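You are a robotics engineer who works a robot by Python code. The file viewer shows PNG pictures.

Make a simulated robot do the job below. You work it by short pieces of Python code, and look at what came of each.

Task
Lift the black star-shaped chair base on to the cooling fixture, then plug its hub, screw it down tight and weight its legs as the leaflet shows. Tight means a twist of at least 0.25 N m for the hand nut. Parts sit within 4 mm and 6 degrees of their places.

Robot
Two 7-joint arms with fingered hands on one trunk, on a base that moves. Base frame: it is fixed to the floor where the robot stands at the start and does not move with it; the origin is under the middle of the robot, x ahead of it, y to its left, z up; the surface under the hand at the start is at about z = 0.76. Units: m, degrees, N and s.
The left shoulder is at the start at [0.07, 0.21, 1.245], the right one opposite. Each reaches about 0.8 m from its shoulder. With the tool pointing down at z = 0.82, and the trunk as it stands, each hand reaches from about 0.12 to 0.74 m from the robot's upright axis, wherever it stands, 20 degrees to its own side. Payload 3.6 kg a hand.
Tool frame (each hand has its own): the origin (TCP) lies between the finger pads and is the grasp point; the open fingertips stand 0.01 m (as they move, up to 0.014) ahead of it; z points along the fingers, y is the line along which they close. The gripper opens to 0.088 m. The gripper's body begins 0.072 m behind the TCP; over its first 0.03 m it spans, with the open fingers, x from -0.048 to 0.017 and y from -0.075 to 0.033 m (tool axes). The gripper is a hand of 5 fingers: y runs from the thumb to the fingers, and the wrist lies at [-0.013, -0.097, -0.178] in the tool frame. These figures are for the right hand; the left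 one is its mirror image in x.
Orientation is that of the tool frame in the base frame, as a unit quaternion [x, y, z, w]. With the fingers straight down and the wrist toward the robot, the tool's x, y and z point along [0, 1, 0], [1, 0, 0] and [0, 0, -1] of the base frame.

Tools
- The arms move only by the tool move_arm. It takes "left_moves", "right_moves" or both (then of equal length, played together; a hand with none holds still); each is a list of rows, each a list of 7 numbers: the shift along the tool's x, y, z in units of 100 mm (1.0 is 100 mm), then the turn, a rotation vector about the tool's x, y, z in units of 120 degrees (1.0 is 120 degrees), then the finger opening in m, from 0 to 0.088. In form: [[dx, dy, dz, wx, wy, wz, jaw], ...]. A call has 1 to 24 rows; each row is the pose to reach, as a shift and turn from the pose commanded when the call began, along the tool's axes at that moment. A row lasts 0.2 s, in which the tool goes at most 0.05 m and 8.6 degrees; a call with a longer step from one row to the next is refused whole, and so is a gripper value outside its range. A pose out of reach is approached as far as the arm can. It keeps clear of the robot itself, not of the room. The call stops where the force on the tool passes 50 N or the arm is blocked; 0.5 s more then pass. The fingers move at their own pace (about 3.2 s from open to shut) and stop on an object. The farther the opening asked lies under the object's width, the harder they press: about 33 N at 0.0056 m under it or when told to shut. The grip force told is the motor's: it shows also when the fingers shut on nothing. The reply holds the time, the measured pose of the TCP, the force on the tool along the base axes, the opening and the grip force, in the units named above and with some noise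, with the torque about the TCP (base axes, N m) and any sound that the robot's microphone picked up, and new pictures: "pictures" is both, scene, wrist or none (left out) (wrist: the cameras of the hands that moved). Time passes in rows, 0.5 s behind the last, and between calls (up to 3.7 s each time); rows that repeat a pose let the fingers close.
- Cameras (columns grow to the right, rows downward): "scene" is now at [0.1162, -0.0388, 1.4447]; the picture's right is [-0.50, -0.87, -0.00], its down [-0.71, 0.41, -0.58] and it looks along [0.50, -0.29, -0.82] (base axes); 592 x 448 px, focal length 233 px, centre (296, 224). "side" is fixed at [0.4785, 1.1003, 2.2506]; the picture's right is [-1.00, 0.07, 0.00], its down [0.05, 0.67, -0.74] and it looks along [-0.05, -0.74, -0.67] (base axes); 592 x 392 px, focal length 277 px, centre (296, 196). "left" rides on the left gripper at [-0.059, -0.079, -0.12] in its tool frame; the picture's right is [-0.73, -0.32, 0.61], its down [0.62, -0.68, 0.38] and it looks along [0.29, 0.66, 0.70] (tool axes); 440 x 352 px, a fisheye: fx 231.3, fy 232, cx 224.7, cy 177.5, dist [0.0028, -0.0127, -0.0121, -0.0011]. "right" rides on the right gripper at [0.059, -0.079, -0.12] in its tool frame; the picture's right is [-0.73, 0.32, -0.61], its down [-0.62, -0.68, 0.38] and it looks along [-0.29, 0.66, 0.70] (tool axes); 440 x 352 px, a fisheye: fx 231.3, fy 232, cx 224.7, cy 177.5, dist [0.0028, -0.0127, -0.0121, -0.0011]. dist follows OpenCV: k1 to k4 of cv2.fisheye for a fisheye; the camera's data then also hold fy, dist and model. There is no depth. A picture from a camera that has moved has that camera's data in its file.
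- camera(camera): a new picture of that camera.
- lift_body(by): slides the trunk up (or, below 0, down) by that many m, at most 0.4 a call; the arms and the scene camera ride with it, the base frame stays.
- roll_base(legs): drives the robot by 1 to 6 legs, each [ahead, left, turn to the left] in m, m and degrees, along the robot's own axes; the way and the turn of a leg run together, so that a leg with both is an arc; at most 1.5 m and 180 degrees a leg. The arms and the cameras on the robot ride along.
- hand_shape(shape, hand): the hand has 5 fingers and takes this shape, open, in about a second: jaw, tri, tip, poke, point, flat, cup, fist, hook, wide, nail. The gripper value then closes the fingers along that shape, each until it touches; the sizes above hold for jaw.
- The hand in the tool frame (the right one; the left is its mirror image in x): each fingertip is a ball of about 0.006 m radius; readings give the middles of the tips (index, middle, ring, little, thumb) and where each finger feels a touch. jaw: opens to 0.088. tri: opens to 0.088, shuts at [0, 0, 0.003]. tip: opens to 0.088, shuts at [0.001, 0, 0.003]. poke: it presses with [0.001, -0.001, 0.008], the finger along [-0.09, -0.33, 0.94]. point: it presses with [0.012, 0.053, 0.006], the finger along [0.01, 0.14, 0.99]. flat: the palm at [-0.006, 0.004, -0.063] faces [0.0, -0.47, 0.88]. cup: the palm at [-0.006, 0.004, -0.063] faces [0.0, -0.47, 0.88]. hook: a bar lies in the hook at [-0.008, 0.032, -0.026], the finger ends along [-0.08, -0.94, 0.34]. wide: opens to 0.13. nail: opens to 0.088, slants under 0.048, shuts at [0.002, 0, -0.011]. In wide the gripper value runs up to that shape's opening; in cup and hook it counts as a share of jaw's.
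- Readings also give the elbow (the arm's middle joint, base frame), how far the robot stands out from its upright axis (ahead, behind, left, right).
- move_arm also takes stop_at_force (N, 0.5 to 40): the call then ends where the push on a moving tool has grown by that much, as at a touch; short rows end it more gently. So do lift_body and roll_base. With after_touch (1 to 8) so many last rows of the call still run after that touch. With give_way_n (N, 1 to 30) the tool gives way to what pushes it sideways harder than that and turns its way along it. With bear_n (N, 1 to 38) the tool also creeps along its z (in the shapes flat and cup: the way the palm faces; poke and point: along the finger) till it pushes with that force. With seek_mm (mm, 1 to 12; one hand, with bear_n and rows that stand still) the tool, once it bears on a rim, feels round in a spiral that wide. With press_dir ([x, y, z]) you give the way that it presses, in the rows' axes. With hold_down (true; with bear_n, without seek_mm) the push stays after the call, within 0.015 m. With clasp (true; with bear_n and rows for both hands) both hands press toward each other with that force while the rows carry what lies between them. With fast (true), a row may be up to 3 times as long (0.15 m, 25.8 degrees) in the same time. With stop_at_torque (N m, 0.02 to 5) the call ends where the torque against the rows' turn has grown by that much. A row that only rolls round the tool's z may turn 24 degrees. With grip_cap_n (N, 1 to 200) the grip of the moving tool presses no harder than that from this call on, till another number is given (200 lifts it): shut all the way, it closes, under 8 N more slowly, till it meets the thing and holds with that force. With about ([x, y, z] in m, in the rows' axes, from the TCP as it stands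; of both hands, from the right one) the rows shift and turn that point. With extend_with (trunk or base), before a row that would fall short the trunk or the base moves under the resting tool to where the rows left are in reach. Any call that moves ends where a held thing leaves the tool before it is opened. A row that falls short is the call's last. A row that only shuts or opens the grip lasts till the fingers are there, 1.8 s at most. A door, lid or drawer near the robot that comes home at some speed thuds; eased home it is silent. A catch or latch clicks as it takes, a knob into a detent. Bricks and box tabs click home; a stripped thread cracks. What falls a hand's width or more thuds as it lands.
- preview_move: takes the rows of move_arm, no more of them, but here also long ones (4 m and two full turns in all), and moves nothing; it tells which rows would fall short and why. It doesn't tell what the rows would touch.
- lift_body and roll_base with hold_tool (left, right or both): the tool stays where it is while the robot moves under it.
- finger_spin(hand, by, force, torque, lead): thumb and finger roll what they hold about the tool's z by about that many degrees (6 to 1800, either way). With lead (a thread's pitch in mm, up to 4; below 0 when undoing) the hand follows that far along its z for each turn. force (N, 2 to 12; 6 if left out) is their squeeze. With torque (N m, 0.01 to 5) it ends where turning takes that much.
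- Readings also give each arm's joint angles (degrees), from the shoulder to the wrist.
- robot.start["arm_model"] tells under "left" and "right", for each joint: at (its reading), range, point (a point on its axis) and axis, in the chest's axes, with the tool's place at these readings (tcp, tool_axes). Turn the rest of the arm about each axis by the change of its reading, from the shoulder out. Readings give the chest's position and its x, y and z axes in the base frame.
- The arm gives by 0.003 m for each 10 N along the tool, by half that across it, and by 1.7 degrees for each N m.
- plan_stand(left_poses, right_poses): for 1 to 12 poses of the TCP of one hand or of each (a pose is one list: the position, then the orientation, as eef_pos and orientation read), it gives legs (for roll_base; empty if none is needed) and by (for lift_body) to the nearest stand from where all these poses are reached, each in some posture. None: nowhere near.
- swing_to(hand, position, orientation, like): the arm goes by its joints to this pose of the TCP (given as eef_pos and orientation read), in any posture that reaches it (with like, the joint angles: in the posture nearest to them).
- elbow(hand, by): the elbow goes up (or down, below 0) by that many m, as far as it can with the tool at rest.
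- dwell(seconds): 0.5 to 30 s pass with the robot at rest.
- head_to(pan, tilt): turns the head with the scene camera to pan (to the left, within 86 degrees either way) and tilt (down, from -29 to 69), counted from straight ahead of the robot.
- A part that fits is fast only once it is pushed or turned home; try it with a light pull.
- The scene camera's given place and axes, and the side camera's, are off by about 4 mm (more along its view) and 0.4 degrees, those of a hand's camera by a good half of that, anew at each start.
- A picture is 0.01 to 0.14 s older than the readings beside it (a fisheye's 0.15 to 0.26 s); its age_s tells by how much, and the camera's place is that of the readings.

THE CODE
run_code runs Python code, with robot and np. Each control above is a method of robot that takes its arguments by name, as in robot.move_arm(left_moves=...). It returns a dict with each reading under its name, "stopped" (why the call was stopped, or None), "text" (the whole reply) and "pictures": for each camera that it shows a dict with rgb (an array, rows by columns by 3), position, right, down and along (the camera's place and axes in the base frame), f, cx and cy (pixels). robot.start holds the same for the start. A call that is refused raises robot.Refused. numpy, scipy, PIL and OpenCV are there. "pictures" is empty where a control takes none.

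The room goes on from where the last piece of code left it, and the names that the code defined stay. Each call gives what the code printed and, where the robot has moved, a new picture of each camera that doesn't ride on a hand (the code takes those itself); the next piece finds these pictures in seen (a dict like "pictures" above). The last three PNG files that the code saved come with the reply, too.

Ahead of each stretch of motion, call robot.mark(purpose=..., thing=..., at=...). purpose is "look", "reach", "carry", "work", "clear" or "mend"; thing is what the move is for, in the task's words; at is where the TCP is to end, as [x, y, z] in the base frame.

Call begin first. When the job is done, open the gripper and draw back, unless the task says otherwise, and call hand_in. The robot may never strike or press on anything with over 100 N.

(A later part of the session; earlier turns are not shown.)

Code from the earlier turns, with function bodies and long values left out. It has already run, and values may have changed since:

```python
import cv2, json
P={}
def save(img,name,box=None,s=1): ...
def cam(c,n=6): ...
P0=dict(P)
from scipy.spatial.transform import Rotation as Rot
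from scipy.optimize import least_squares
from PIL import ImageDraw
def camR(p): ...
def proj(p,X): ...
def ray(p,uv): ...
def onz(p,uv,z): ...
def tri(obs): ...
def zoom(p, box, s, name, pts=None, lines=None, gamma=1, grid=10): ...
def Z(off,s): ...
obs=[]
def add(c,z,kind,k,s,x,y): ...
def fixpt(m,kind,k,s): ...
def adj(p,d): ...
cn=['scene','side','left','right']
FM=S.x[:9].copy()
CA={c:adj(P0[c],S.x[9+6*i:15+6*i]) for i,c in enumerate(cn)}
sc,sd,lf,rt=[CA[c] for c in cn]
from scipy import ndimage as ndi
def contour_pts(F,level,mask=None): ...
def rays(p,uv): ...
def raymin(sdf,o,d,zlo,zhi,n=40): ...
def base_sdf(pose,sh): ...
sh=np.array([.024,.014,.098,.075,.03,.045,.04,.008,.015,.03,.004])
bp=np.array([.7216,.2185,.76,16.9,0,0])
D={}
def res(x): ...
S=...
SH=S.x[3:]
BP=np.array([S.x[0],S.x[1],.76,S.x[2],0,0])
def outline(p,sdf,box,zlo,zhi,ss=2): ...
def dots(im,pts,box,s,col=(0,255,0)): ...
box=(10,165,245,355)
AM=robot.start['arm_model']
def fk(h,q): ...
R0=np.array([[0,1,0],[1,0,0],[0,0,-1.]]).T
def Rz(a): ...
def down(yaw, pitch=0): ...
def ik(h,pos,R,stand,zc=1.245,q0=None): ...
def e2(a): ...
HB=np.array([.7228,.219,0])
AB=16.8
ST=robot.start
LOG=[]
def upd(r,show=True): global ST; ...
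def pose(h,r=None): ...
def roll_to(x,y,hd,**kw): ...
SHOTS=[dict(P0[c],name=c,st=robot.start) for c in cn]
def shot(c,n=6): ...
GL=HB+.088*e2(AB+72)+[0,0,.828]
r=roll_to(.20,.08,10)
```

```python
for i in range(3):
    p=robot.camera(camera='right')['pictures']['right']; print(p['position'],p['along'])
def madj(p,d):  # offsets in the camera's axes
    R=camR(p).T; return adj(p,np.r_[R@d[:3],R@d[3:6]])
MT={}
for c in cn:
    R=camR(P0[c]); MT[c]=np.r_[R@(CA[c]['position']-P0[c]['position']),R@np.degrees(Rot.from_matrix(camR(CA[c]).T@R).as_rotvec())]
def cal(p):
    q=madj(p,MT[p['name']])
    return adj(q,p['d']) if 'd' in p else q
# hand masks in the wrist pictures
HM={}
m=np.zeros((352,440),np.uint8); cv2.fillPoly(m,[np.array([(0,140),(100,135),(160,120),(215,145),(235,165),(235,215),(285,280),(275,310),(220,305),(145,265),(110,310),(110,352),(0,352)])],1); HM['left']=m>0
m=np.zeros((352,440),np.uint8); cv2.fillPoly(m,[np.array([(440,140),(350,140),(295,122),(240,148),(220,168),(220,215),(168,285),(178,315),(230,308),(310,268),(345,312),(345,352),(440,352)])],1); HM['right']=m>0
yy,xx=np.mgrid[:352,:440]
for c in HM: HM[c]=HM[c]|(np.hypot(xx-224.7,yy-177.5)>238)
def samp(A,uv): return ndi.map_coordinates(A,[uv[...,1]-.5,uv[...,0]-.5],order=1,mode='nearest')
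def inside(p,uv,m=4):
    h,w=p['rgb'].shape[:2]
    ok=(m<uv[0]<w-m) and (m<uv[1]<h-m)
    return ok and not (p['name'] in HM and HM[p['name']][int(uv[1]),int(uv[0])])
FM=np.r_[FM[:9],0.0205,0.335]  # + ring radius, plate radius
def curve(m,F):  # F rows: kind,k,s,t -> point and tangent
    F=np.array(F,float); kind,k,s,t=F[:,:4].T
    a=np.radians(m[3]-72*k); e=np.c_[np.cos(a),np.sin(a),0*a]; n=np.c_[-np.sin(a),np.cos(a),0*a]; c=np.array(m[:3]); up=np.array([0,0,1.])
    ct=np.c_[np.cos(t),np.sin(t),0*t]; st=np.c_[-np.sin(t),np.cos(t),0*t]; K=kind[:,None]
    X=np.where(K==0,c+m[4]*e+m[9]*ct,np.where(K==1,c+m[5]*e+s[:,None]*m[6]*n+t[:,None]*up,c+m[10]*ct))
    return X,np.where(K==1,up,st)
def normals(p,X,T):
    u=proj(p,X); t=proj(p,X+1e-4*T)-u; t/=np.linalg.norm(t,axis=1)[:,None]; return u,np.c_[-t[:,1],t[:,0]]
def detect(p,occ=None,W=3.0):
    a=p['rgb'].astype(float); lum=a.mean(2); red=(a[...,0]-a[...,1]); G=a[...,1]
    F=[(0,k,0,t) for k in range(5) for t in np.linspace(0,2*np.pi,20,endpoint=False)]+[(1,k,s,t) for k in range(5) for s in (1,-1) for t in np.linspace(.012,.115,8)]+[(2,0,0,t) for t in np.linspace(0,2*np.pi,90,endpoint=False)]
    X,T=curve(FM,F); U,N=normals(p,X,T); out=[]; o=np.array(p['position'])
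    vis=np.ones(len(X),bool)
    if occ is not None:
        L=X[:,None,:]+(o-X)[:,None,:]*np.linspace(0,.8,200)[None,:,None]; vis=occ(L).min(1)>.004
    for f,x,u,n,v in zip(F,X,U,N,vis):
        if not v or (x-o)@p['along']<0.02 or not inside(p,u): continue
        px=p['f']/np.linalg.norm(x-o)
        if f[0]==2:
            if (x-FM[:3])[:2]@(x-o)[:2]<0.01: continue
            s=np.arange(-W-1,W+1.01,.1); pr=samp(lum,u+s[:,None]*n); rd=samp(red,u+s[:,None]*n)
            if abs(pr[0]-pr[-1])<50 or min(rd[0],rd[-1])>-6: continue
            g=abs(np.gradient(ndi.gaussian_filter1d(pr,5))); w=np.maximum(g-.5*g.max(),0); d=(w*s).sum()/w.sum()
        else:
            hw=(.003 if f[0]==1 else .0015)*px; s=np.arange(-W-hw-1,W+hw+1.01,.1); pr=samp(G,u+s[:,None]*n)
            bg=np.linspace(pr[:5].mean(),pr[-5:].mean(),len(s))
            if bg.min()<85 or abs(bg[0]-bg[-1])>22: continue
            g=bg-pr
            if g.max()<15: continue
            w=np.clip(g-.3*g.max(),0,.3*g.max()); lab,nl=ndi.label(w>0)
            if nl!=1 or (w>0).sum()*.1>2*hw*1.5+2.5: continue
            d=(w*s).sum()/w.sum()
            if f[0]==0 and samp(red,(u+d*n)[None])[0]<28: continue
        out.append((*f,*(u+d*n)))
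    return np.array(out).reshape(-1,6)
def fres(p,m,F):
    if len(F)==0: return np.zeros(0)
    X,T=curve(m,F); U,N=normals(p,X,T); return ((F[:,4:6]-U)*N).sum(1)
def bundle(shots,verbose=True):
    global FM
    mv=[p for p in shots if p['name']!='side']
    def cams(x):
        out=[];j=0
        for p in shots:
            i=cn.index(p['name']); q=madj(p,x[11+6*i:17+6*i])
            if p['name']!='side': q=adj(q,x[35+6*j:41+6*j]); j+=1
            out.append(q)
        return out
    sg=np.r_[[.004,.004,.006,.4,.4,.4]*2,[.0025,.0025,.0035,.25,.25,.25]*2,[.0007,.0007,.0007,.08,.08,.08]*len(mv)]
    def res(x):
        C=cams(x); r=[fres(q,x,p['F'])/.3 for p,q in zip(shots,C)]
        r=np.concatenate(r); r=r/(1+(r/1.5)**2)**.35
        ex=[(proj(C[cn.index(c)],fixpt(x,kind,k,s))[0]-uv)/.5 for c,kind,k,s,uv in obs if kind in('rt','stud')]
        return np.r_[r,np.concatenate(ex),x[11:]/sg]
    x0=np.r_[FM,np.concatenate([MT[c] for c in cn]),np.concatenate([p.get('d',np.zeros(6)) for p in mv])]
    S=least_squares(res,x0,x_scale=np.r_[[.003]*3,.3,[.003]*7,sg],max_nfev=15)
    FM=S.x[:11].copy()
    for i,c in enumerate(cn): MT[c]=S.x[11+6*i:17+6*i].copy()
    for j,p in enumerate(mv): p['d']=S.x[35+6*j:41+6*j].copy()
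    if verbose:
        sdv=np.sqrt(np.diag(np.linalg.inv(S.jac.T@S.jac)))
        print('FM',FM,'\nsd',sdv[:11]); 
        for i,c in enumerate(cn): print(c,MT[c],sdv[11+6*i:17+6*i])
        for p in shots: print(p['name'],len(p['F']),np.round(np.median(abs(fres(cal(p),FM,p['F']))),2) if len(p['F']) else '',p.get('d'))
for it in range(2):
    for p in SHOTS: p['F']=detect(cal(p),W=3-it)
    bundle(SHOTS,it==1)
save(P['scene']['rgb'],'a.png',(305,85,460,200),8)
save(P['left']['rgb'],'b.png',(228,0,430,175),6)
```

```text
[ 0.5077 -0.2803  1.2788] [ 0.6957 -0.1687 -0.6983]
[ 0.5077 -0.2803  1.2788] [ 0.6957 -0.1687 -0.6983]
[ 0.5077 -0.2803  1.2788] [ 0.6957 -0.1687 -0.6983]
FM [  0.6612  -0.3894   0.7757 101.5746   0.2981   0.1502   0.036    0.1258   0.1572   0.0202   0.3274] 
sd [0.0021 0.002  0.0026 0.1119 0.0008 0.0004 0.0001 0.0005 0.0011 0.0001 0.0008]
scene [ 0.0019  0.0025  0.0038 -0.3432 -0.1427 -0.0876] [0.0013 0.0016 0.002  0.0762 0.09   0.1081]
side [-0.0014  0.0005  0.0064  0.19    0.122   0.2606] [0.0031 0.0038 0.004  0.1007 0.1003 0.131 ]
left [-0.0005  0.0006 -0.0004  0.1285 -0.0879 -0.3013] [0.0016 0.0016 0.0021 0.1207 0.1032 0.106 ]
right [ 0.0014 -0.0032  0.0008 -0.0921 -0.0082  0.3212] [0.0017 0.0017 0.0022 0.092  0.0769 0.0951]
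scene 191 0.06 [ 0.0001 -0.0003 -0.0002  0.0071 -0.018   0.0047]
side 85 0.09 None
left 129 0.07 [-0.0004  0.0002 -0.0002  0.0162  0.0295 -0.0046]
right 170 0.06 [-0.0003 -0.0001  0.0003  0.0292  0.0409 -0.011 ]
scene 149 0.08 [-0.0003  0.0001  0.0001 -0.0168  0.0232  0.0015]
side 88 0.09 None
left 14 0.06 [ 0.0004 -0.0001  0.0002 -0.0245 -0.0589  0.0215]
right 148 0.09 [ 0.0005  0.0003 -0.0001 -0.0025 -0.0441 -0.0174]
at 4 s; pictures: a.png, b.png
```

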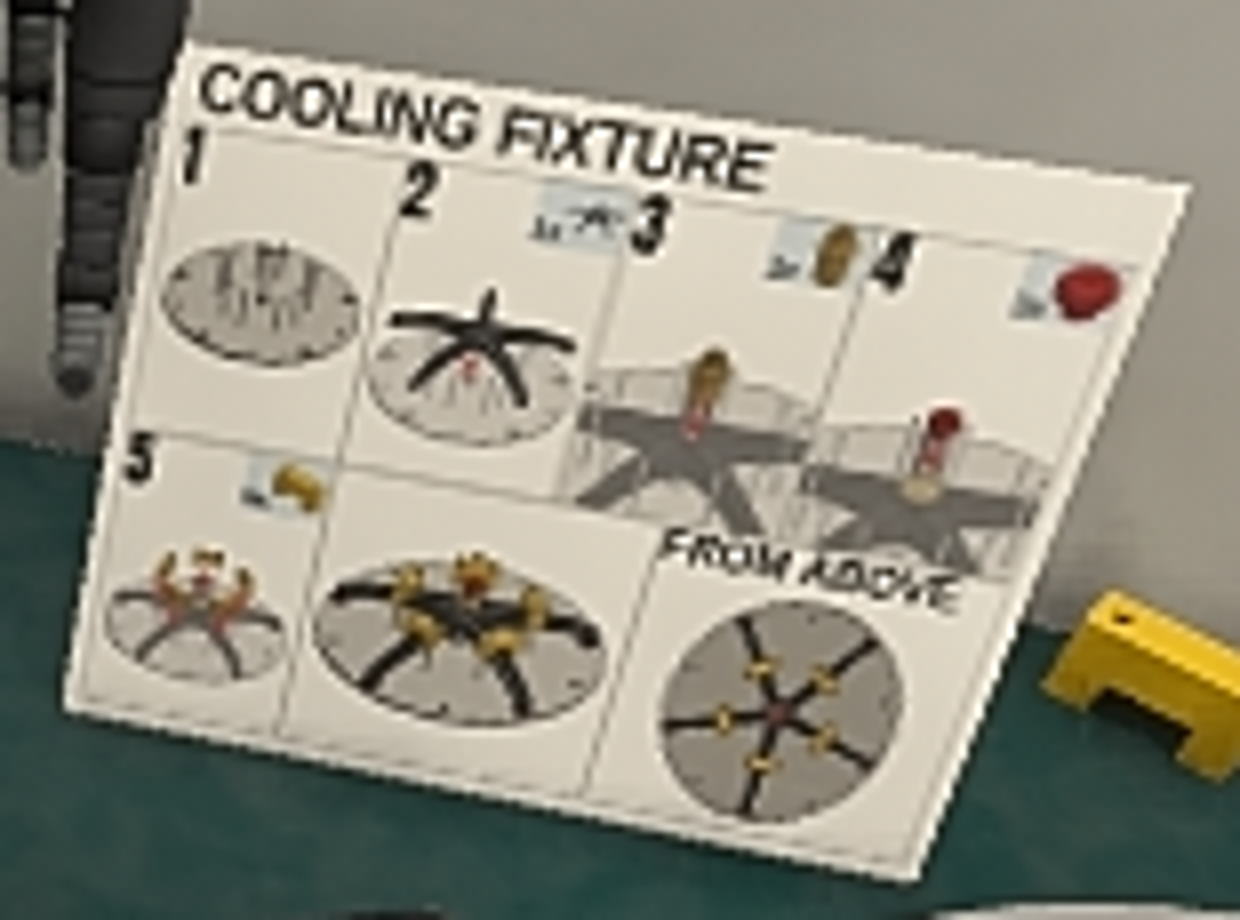

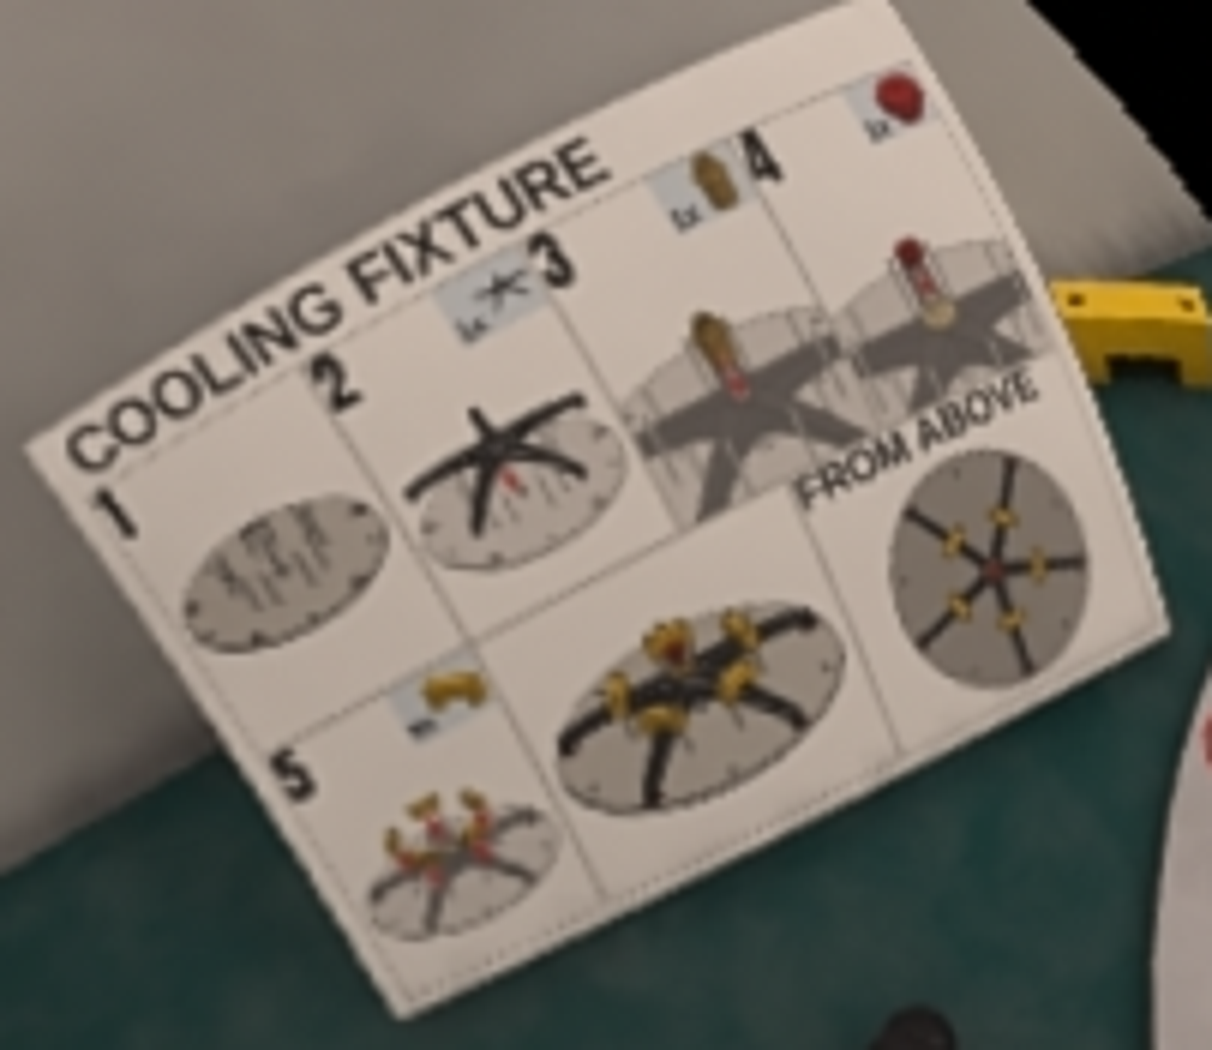

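```python
def edge_pts(p,sdf,zlo,zhi,box=None,W=2.5,step=1,feat=None,minc=12,sign=1):
    # model outline -> nearest strong edge along the normal (inside darker if sign=1)
    h,w=p['rgb'].shape[:2]
    box=(max(0,int(box[0])),max(0,int(box[1])),min(w,int(box[2])),min(h,int(box[3])))
    if box[2]-box[0]<4 or box[3]-box[1]<4: return np.zeros((0,2))
    u,v=np.meshgrid(np.arange(box[0],box[2])+.5,np.arange(box[1],box[3])+.5)
    d=rays(p,np.c_[u.ravel(),v.ravel()]); d[:,2]=np.minimum(d[:,2],-.05)
    val,t=raymin(sdf,np.array(p['position']),d,zlo,zhi,n=24); val=np.nan_to_num(val,nan=1).reshape(u.shape)
    pts=contour_pts(val,0)[::step]; gy,gx=np.gradient(val); N=np.c_[samp(gx,pts),samp(gy,pts)]; N/=np.linalg.norm(N,axis=1)[:,None]+1e-12
    pts=pts+box[:2]; a=p['rgb'].astype(float); A=feat(a) if feat else a[...,1]; out=[]; s=np.arange(-W-1,W+1.01,.1)
    for q,n in zip(pts,N):
        if not inside(p,q): continue
        pr=samp(A,q+s[:,None]*n)*sign
        if pr[-5:].mean()-pr[:5].mean()<minc: continue
        g=np.gradient(ndi.gaussian_filter1d(pr,4)); i=g.argmax(); wv=np.maximum(g-.5*g.max(),0); lab,nl=ndi.label(wv>0); wv=wv*(lab==lab[i])
        dd=(wv*s).sum()/wv.sum()
        if abs(dd)<W: out.append(q+dd*n)
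    return np.array(out).reshape(-1,2)
def bbox(p,X,m=6):
    X=np.array(X); X=X[(X-p['position'])@p['along']>0.01]
    if len(X)==0: return (0,0,0,0)
    u=proj(p,X); return (*(u.min(0)-m),*(u.max(0)+m))
def basepts(bp): return [np.array(bp[:3])+r*e2(bp[3]+72*k+da)+[0,0,z] for k in range(5) for r,z,da in [(.32,0,4),(.32,.04,-4),(.2,.08,8),(.2,.08,-8),(.06,.1,0)]]
gfeat=lambda a: a[...,1]-.6*a[...,0]
sh0=np.array([.021,.016,.099,.075,.034,.045,.044,.009,.015,.034,.005]); SH=sh0.copy(); BP=np.array([.722,.218,.763,16.8,0,0])
use=[cal(SHOTS[i]) for i in (0,1,2,3,4,6,7)]
for it in range(2):
    E=[edge_pts(p,base_sdf(BP,SH),.755,.875,bbox(p,basepts(BP)),step=2,feat=gfeat,minc=9) for p in use]; Dr=[rays(p,e) for p,e in zip(use,E)]
    def res(x):
        f=base_sdf([*x[:4],0,0],x[4:]); r=[]
        for p,d in zip(use,Dr):
            v,t=raymin(f,p['position'],d,.755,.875,n=24); r.append(v/t*p['f'])
        return np.r_[np.concatenate(r),(x[4:]-sh0)/.01]
    S=least_squares(res,np.r_[BP[:4],SH],x_scale=np.r_[.01,.01,.01,1,[.01]*11],diff_step=3e-4,loss='soft_l1',f_scale=.3,max_nfev=15)
    print(S.x,np.median(abs(S.fun)),[len(e) for e in E]); SH=S.x[4:]; BP=np.r_[S.x[:4],0,0]
p=use[5]; box=(195,155,440,352)
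dots(dots(zoom(p,box,5,None,gamma=.55),outline(p,base_sdf(BP,SH),box,.75,.875),box,5,(255,255,0)),E[5],box,5,(255,0,0)).save('a.png')
```

```text
[ 0.7222  0.217   0.7641 16.5662  0.0221  0.0158  0.0972  0.0752  0.0371  0.0421  0.0446  0.0063  0.0137  0.0334  0.0056] 0.18139149294091114 [519, 271, 254, 147, 506, 498, 263]
[ 0.7223  0.217   0.7641 16.5753  0.0221  0.016   0.0973  0.0752  0.037   0.0425  0.0447  0.0061  0.0139  0.0337  0.0058] 0.18803452885448207 [512, 270, 254, 154, 502, 490, 265]
at 4 s; pictures: a.png
```

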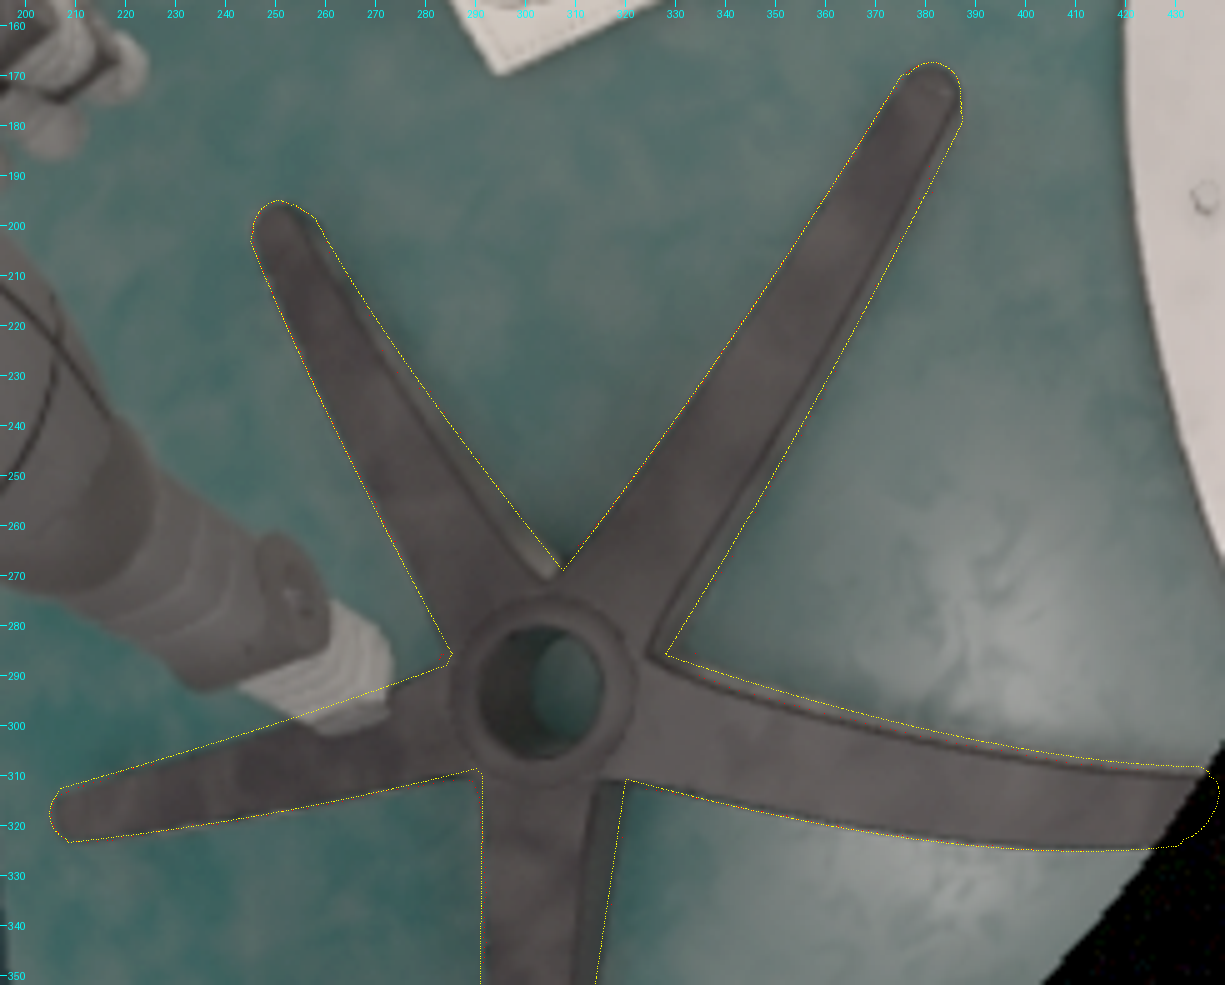

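```python
from scipy.spatial.transform import Slerp
JAW={'left':.088,'right':.088}
def rounded(pts,rad=.04):
    pts=[np.array(p,float) for p in pts]; out=[pts[0]]
    for i in range(1,len(pts)-1):
        a,b,c=pts[i-1:i+2]; la,lc=np.linalg.norm(a-b),np.linalg.norm(c-b)
        p0=b+(a-b)/la*min(rad,la/2); p2=b+(c-b)/lc*min(rad,lc/2)
        for t in np.linspace(0,1,12): out.append((1-t)**2*p0+2*t*(1-t)*b+t*t*p2)
    out.append(pts[-1]); out=np.array(out)
    s=np.r_[0,np.cumsum(np.linalg.norm(np.diff(out,axis=0),axis=1)+1e-9)]
    return out,s
def prof(n):
    v=np.minimum(np.minimum(np.arange(n)+1,n-np.arange(n))/2.5,1); return np.cumsum(v)/v.sum()
def plan(h,pts,R=None,jaw=None,n=None,v=.042,w=7.5,rot=(0,1),jr=(0,.6),rad=.05):
    p0,Ra=pose(h); pts=np.atleast_2d(pts); path,s=rounded([p0,*pts],rad)
    rv=np.zeros(3) if R is None else Rot.from_matrix(Ra.T@R).as_rotvec(degrees=True)
    j0=JAW[h]; j1=j0 if jaw is None else jaw
    def mk(n):
        rows=[]
        for u in prof(n):
            p=np.array([np.interp(u*s[-1],s,path[:,i]) for i in range(3)])
            a=np.clip((u-rot[0])/(rot[1]-rot[0]),0,1)
            rows.append([*(Ra.T@(p-p0)*10),*(rv*a/120),j1 if u>=jr[0] else j0])
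        return np.array(rows)
    if n is None:
        for n in range(1,60):
            r=mk(n); d=np.diff(np.vstack([np.zeros(7),r]),axis=0)
            if np.linalg.norm(d[:,:3],axis=1).max()/10<=v and np.linalg.norm(d[:,3:6],axis=1).max()*120<=w: break
    return mk(n).tolist()
def run(show=True,**kw):
    for h in JAW:
        if h+'_moves' in kw: kw[h+'_moves']=[[float(t) for t in r] for r in kw[h+'_moves']]
    r=robot.move_arm(**kw)
    for h in JAW:
        if h+'_moves' in kw: JAW[h]=kw[h+'_moves'][-1][6]
    return upd(r,show)
def plan2(L,R):
    n=max(len(plan('left',**L)),len(plan('right',**R)))
    return dict(left_moves=plan('left',n=n,**L),right_moves=plan('right',n=n,**R))
HB=np.r_[BP[:2],0]; AB=16.65
GL=HB+.088*e2(AB+72)+[0,0,.832]; GR=HB+.088*e2(AB-72)+[0,0,.832]
up=lambda z: np.array([0,0,z])
mv=plan2(dict(pts=[GL+up(.16),GL+up(.055)],R=down(AB-18),jaw=.07,rot=(0,.8)),dict(pts=[GR+[-.02,-.06,.19],GR+up(.055)],R=down(AB+18),jaw=.07,rot=(0,.85)))
print(len(mv['left_moves'])); print(robot.preview_move(**mv)['text'])
```

```text
16
right hand would fall short: row 12, 13, 14, 15, 16 (row 12: joint 1, 2 at its end (1 is at the shoulder); short by 0.01 m and 0.0 degrees; another posture of the arm reaches the last pose; with extend_with the robot looks for a place from which the rows are in reach)
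left fingertips at the last pose, as now bent (base frame): [[0.771, 0.299, 0.886], [0.772, 0.313, 0.885], [0.773, 0.327, 0.888], [0.771, 0.34, 0.904], [0.672, 0.306, 0.887]]
right fingertips at the last pose, as now bent (base frame): [[0.808, 0.178, 0.886], [0.817, 0.167, 0.885], [0.825, 0.156, 0.888], [0.831, 0.144, 0.904], [0.73, 0.118, 0.886]]
at 4 s; pictures: scene, side
```

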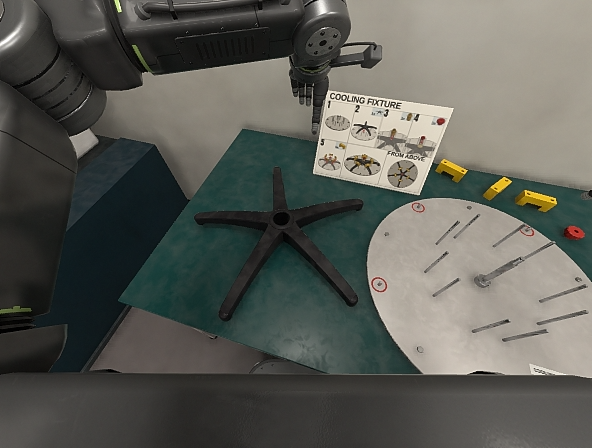

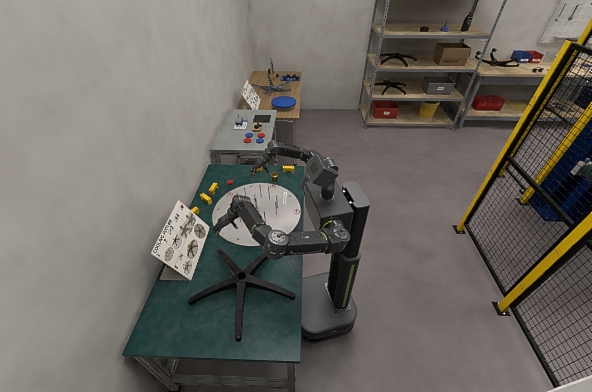

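```python
stand=ST['robot x, y, heading']
def world(p):
    return np.array(ST['chest axes']).T@p+np.array(ST['chest position'])
for tp,yaw in [([.72,-.05,1.03],25),([.72,-.05,1.0],25)]:
  for q0 in [None,[50,20,-50,95,50,-70,30]]:
    q,e,el=ik('right',tp,down(yaw),stand,q0=q0); print(q,e,el)
qa=np.array(ST['right_joint angles'])
for qb in [q,np.array([55,35,-62,105,48,-76,45])]:
  for t in np.linspace(0,1,9):
    a,b,pts=fk('right',qa+(qb-qa)*t); print(world(a),b[:,2].round(2),world(pts[3]),world(pts[5]))
```

```text
[ 70.  66. -74. 122.  57. -64.  45.] 0.0 [ 0.49 -0.35  1.2 ]
[ 65.  65. -69. 122.  56. -66.  44.] 0.0 [ 0.49 -0.35  1.19]
[ 54.  63. -61. 121.  51. -66.  42.] 0.1 [ 0.48 -0.35  1.16]
[ 60.  65. -68. 121.  52. -63.  44.] 0.0 [ 0.48 -0.35  1.18]
[ 0.5949 -0.3222  1.1624] [ 0. -0. -1.] [ 0.2515 -0.4158  1.2026] [ 0.5016 -0.3516  1.3401]
[ 0.6189 -0.2974  1.1229] [ 0.01  0.11 -0.99] [ 0.2734 -0.4118  1.1687] [ 0.5275 -0.3451  1.2975]
[ 0.6446 -0.2591  1.0906] [ 0.01  0.2  -0.98] [ 0.3026 -0.405   1.1421] [ 0.5566 -0.3228  1.2619]
[ 0.6683 -0.2121  1.0667] [-0.    0.25 -0.97] [ 0.3365 -0.396   1.1247] [ 0.5849 -0.2879  1.2353]
[ 0.6873 -0.1624  1.0497] [-0.02  0.26 -0.96] [ 0.3725 -0.3859  1.1174] [ 0.6087 -0.2451  1.2174]
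[ 0.7007 -0.1163  1.037 ] [-0.03  0.24 -0.97] [ 0.4077 -0.3755  1.1202] [ 0.6257 -0.2001  1.2058]
[ 0.7094 -0.0796  1.0257] [-0.03  0.19 -0.98] [ 0.4395 -0.3661  1.1324] [ 0.6354 -0.1586  1.1973]
[ 0.7159 -0.0569  1.0141] [-0.02  0.11 -0.99] [ 0.466  -0.3583  1.1524] [ 0.6395 -0.1256  1.1891]
[ 0.723  -0.0514  1.0023] [ 0.  0. -1.] [ 0.4855 -0.353   1.1786] [ 0.6406 -0.1049  1.1798]
[ 0.5949 -0.3222  1.1624] [ 0. -0. -1.] [ 0.2515 -0.4158  1.2026] [ 0.5016 -0.3516  1.3401]
[ 0.6062 -0.3229  1.11  ] [-0.01  0.15 -0.99] [ 0.2569 -0.4068  1.1581] [ 0.5171 -0.3686  1.2863]
[ 0.6258 -0.2969  1.057 ] [-0.03  0.3  -0.95] [ 0.2762 -0.3923  1.1144] [ 0.5433 -0.3628  1.2302]
[ 0.6518 -0.245   1.0125] [-0.06  0.42 -0.91] [ 0.3091 -0.3722  1.0767] [ 0.5793 -0.331   1.1812]
[ 0.6788 -0.1726  0.9829] [-0.11  0.48 -0.87] [ 0.3531 -0.3471  1.0502] [ 0.6192 -0.2745  1.1478]
[ 0.7001 -0.0901  0.9692] [-0.18  0.48 -0.86] [ 0.4042 -0.3183  1.0385] [ 0.6541 -0.1995  1.1337]
[ 0.712  -0.0097  0.9667] [-0.22  0.41 -0.89] [ 0.4577 -0.2875  1.0439] [ 0.6758 -0.1155  1.1359]
[0.7168 0.0564 0.9681] [-0.22  0.27 -0.94] [ 0.5082 -0.2567  1.0665] [ 0.6808 -0.0341  1.146 ]
[0.7234 0.0985 0.9687] [-0.15  0.07 -0.99] [ 0.5514 -0.2278  1.1048] [0.6731 0.0337 1.1542]
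at 4 s; pictures: none, as the robot has not moved
```

```python
def quat(R): return Rot.from_matrix(R).as_quat().tolist()
robot.mark(purpose='reach',thing='black star-shaped chair base',at=GR.tolist())
upd(robot.swing_to(hand='right',position=[.72,-.04,1.0],orientation=quat(down(26)),like=[55,62,-62,120,51,-66,42])); print(ST['right_joint angles'])
P['right']=shot('right')
mv=plan2(dict(pts=[GL+up(.16),GL+up(.05)],R=down(AB-18),jaw=.066,rot=(0,.8)),dict(pts=[GR+[0,-.01,.12],GR+up(.05)],R=down(AB+18),jaw=.066,rot=(0,.85)))
t=robot.preview_move(**mv)['text']; print(t)
if 'fall short' not in t:
    run(**mv); print(ST['left_joint angles'],ST['right_joint angles'])
    for c in ['scene','left','right']: P[c]=shot(c)
    ims=[]
    for h in ['left','right']:
        p=cal(P[h]); box=(0,0,440,352); a,R=pose(h)
        dots(zoom(p,box,2.5,None,gamma=.55,grid=50,pts=[a+R@t for t in ST[h+'_fingertips']]),outline(p,base_sdf(BP,SH),box,.75,.875,1),box,2.5,(255,255,0)).save(h+'.png')
```

```text
t 8.1 stopped None base [0.1943, 0.0796, 10.1] chest [0.1999, 0.0797, 1.2445]
  left [0.7625 0.1448 1.1787] ypr [10.14  0.23  0.1 ] F [0.2, 0.7, 0.2] T [0.0, 0.05, 0.04] open 0.0878 0.0
  right [ 0.72   -0.0399  0.9996] ypr [25.89 -0.1   0.06] F [-0.1, 0.1, 0.2] T [-0.01, 0.03, 0.01] open 0.0879 0.1
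[53.0, 62.0, -59.6, 122.3, 49.9, -67.6, 42.8]
every row is in reach
left fingertips at the last pose, as now bent (base frame): [[0.771, 0.298, 0.881], [0.772, 0.312, 0.88], [0.773, 0.326, 0.883], [0.771, 0.339, 0.899], [0.672, 0.306, 0.882]]
right fingertips at the last pose, as now bent (base frame): [[0.809, 0.176, 0.88], [0.818, 0.165, 0.879], [0.826, 0.154, 0.882], [0.832, 0.142, 0.898], [0.731, 0.116, 0.881]]
t 11.5 stopped None base [0.1943, 0.0796, 10.1] chest [0.199, 0.0796, 1.2442]
  left [0.7229 0.3033 0.8816] ypr [-1.13 -0.08  0.08] F [-0.3, 0.1, 0.6] T [0.0, 0.02, 0.0] open 0.0649 0.0
  right [0.771  0.144  0.8825] ypr [34.72  0.2  -0.11] F [-0.4, -0.4, -0.1] T [0.0, -0.04, -0.01] open 0.0672 0.3
  {"left joints allow a turn about the tool's z of": [30.0, -110.0], "right joints allow a turn about the tool's z of": [100.0, -90.0]}
[83.7, 37.4, -115.6, 98.3, 37.3, -46.1, 79.2] [53.4, 25.2, -70.8, 86.6, 35.7, -58.8, 37.4]
at 11 s; pictures: scene, side, left.png, right.png
```

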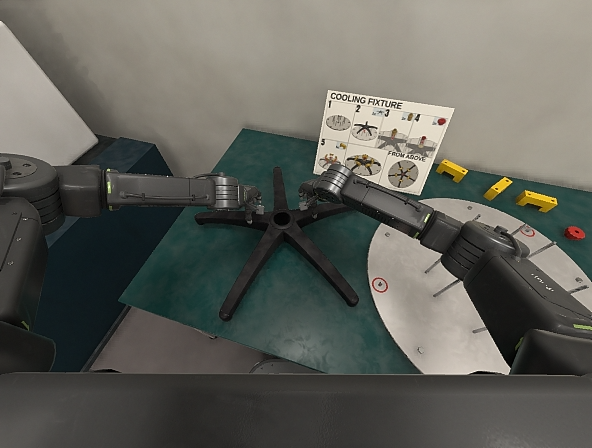

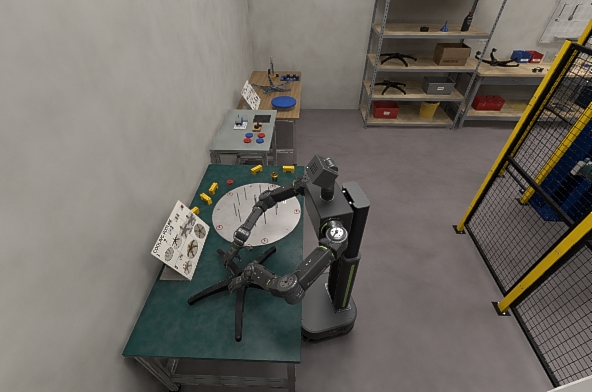

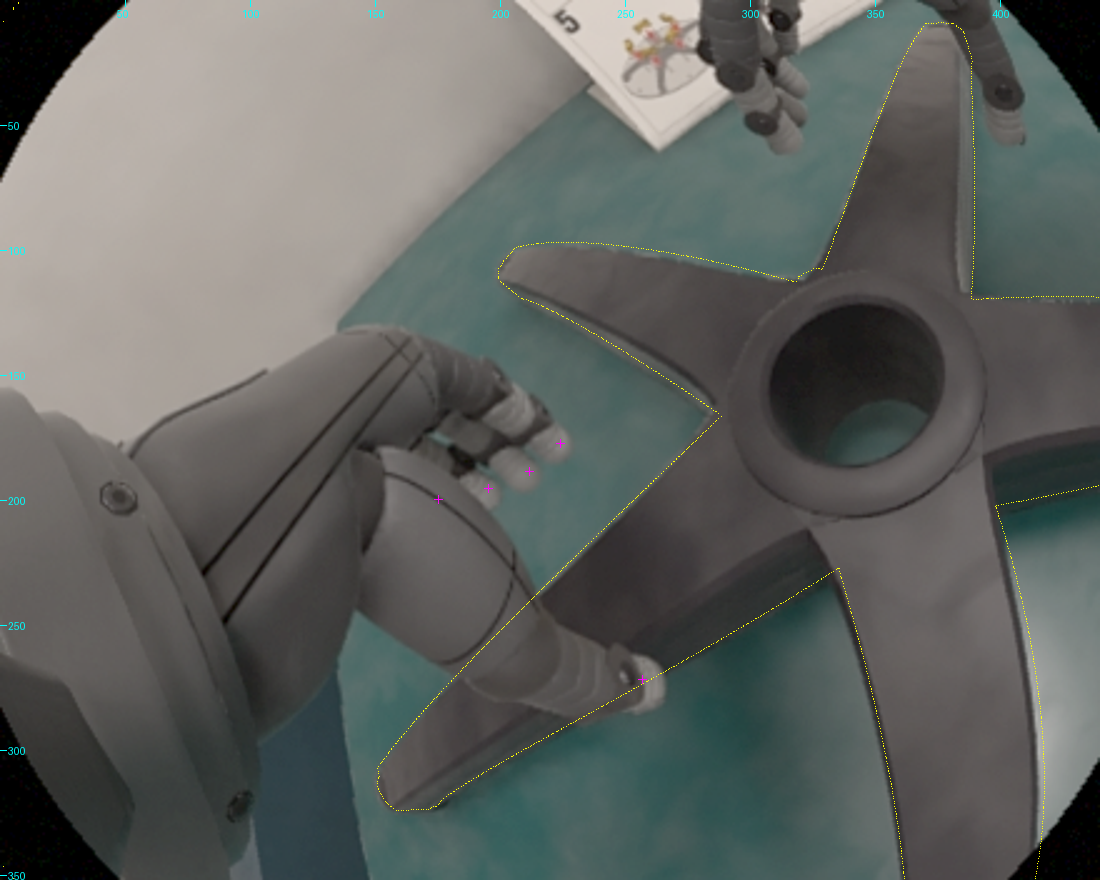

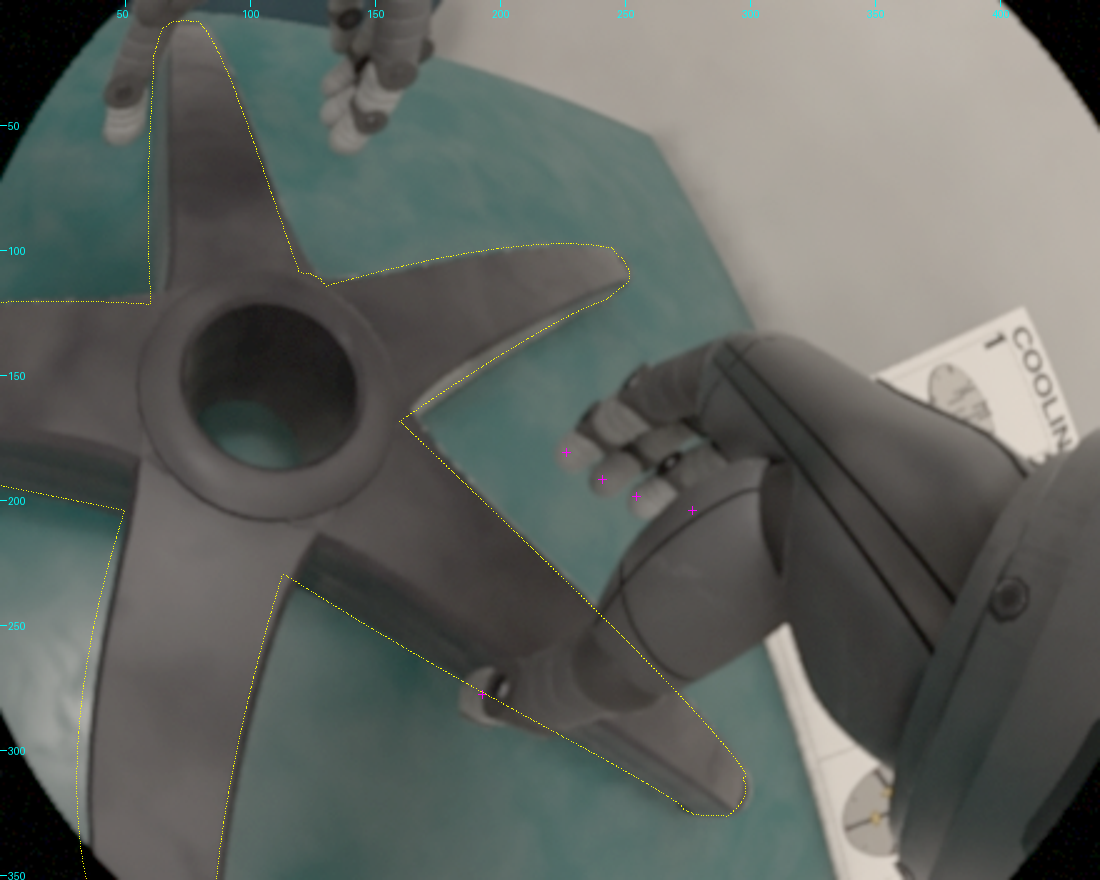

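```python
mv=plan2(dict(pts=[GL],v=.015),dict(pts=[GR],v=.015))
run(**mv,stop_at_force=10)
if not ST['stopped']:
    run(left_moves=[[0,0,0,0,0,0,0.0]],right_moves=[[0,0,0,0,0,0,0.0]])
    print(ST['text'])
    for c in ['left','right']: P[c]=shot(c); zoom(P[c],(0,0,440,352),2,c+'.png',gamma=.6,grid=50)
```

```text
t 14.0 stopped None base [0.1943, 0.0796, 10.1] chest [0.1996, 0.0802, 1.2461]
  left [0.7238 0.3052 0.8326] ypr [-1.13  0.    0.  ] F [0.3, 0.2, -0.3] T [0.04, 0.0, 0.03] open 0.0649 0.1
  right [0.773  0.1454 0.8322] ypr [34.82  0.2  -0.11] F [-0.5, 0.4, 0.1] T [-0.03, 0.0, 0.03] open 0.0672 0.0
  {"left joints allow a turn about the tool's z of": [30.0, -110.0], "right joints allow a turn about the tool's z of": [50.0, -80.0]}
t 16.1 stopped None base [0.1943, 0.0796, 10.1] chest [0.2018, 0.0817, 1.2455]
  left [0.724  0.3053 0.8328] ypr [-1.46  0.    0.  ] F [2.7, -0.3, -0.7] T [-0.01, 0.05, -0.15] open 0.0329 32.6
  right [0.7735 0.1451 0.8322] ypr [34.97  0.36 -0.06] F [1.4, -0.3, 0.2] T [-0.03, 0.1, 0.09] open 0.0306 33.2
  {'left_mean force': [1.29, 0.15, -0.12], 'left_touch': [[-0.0052, 0.0255, 0.0034], [0.01, 0.024, 0.0031], [0.0232, 0.0226, 0.0009], [0.0353, 0.0209, -0.0091], [0.0005, -0.0221, 0.0031]], 'right_mean force': [0.43, 0.11, -0.06], 'right_touch': [[0.0059, 0.0225, 0.0032], [-0.0093, 0.0224, 0.0037], [-0.0244, 0.0206, -0.0002], [-0.0361, 0.0195, -0.0098], [0.0013, -0.0245, 0.0034]], "left joints allow a turn about the tool's z of": [30.0, -110.0], "right joints allow a turn about the tool's z of": [50.0, -80.0]}
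clock: 16.1
left_eef_pos: [0.724, 0.3053, 0.8328]
left_orientation: [0.716, 0.698, 0.0, 0.0]
left_contact_force: [2.7, -0.3, -0.7]
left_mean force: [1.29, 0.15, -0.12]
left_wrist_torque: [-0.01, 0.05, -0.15]
left_opening: 0.0329
left_grip_force: 32.6
left_shape: jaw
left_fingertips: [[-0.005, 0.0275, 0.003], [0.01, 0.0271, 0.0025], [0.0239, 0.0258, -0.001], [0.0359, 0.025, -0.0096], [-0.0003, -0.0247, 0.0021]]
left_touch: [[-0.0052, 0.0255, 0.0034], [0.01, 0.024, 0.0031], [0.0232, 0.0226, 0.0009], [0.0353, 0.0209, -0.0091], [0.0005, -0.0221, 0.0031]]
left_joint angles: [77.3, 34.7, -116.1, 91.4, 31.6, -41.9, 81.8]
left_elbow: [0.4552, 0.4965, 1.176]
right_eef_pos: [0.7735, 0.1451, 0.8322]
right_orientation: [0.462, 0.887, -0.003, -0.001]
right_contact_force: [1.4, -0.3, 0.2]
right_mean force: [0.43, 0.11, -0.06]
right_wrist_torque: [-0.03, 0.1, 0.09]
right_opening: 0.0306
right_grip_force: 33.2
right_shape: jaw
right_fingertips: [[0.0048, 0.0261, 0.0038], [-0.0092, 0.0254, 0.0026], [-0.0224, 0.0234, -0.0001], [-0.0351, 0.0227, -0.0097], [0.0, -0.0277, 0.0028]]
right_touch: [[0.0059, 0.0225, 0.0032], [-0.0093, 0.0224, 0.0037], [-0.0244, 0.0206, -0.0002], [-0.0361, 0.0195, -0.0098], [0.0013, -0.0245, 0.0034]]
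right_joint angles: [49.9, 22.4, -72.0, 78.5, 33.1, -51.7, 35.8]
right_elbow: [0.5428, -0.163, 1.064]
left joints allow a turn about the tool's z of: [30.0, -110.0]
right joints allow a turn about the tool's z of: [50.0, -80.0]
trunk travel left (down, up): [-0.781, 0.159]
robot x, y, heading: [0.1943, 0.0796, 10.1]
stands out: [0.639, 0.267, 0.44, 0.376]
chest position: [0.2018, 0.0817, 1.2455]
chest axes: [[0.9844, 0.1758, -0.0039], [-0.1758, 0.9844, -0.0002], [0.0038, 0.0009, 1.0]]
head pan, tilt: [0.0, 54.9]
at 16 s; pictures: scene, side, left.png, right.png
```

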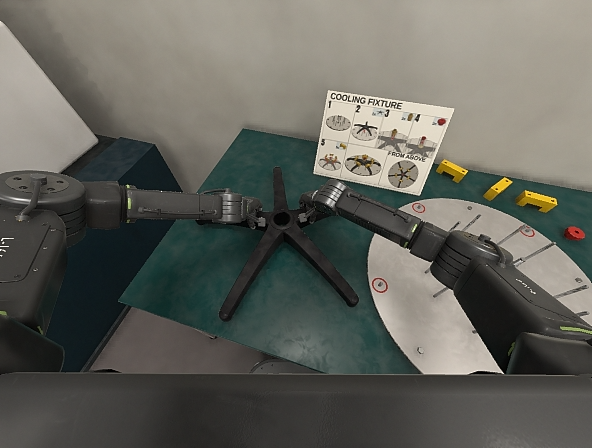

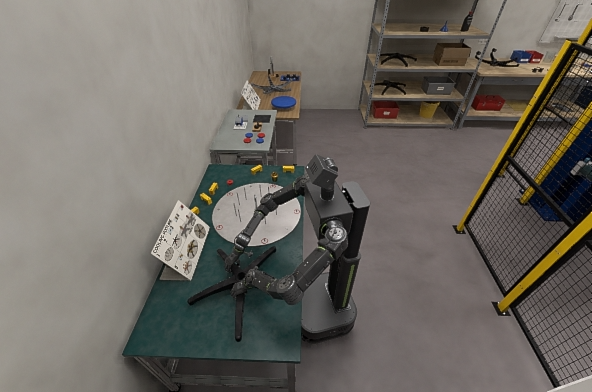

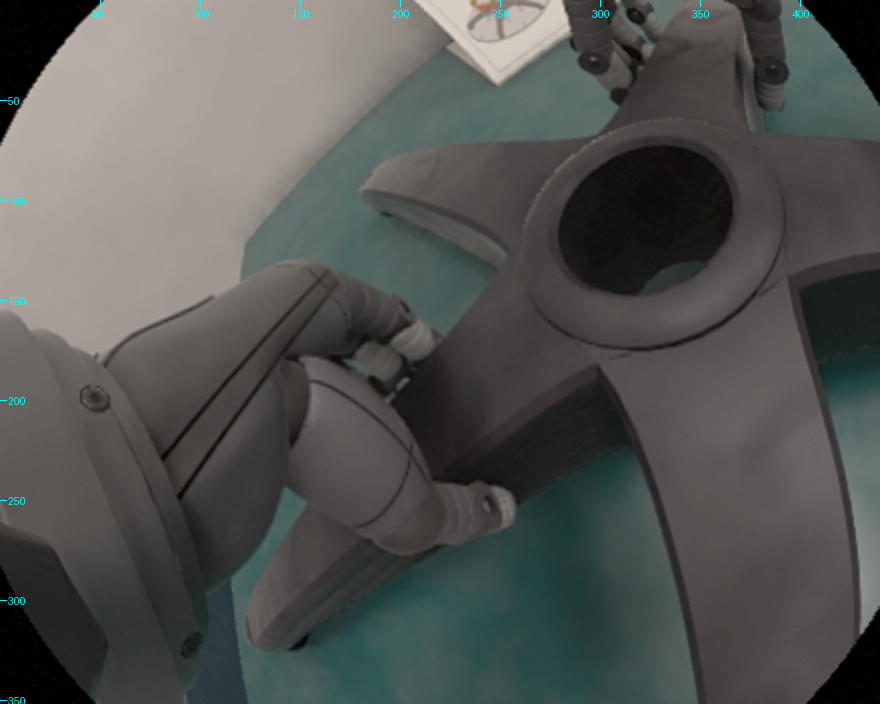

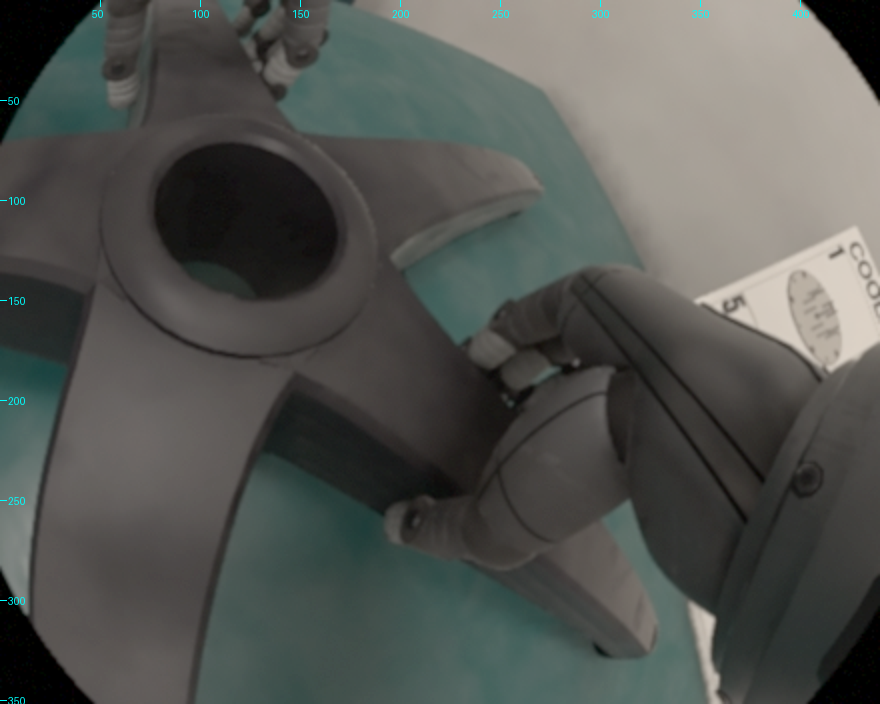

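```python
def rigid(c,dp,rv=(0,0,0),n=5,us=None,jaw=None):
    out={}; c=np.array(c,float); dp=np.array(dp,float); rv=np.array(rv,float)
    for h in JAW:
        p0,Ra=pose(h); rows=[]
        for u in (prof(n) if us is None else us):
            W=Rot.from_rotvec(rv*u,degrees=True).as_matrix(); p=c+dp*u+W@(p0-c)
            rows.append([*(Ra.T@(p-p0)*10),*(Ra.T@rv*u/120),JAW[h] if jaw is None else jaw])
        out[h+'_moves']=[[float(t) for t in r] for r in rows]
    return out
GRIP={c:P[c] for c in ['left','right']}; GRIPST=ST
robot.mark(purpose='carry',thing='black star-shaped chair base',at=(np.r_[FM[:2],.845]+.088*e2(FM[3])).tolist())
run(**rigid(HB,[0,0,.04],n=6))
for c in cn: P[c]=shot(c)
for c in ['left','right']: zoom(P[c],(0,0,440,352),2,c+'.png',gamma=.6,grid=50)
```

```text
t 17.8 stopped None base [0.1943, 0.0796, 10.1] chest [0.2007, 0.082, 1.2447]
  left [0.7259 0.3067 0.8737] ypr [-1.13 -0.16  0.16] F [-1.0, 4.9, -8.5] T [-0.01, -0.23, -0.08] open 0.0304 33.7
  right [0.7743 0.144  0.8712] ypr [34.72 -0.   -0.26] F [1.2, -5.1, -7.9] T [0.13, -0.16, 0.09] open 0.0286 32.7
  {'left_touch': [[-0.0048, 0.0242, 0.004], [0.0088, 0.0225, 0.0038], [0.0236, 0.0225, 0.0006], None, [0.0008, -0.0219, 0.0021]], 'right_touch': [[0.0063, 0.022, 0.0042], [-0.0094, 0.0212, 0.0037], [-0.0235, 0.0187, 0.0003], None, [-0.0003, -0.0244, 0.0026]], "left joints allow a turn about the tool's z of": [30.0, -110.0], "right joints allow a turn about the tool's z of": [40.0, -80.0]}
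at 18 s; pictures: scene, side, left.png, right.png
```

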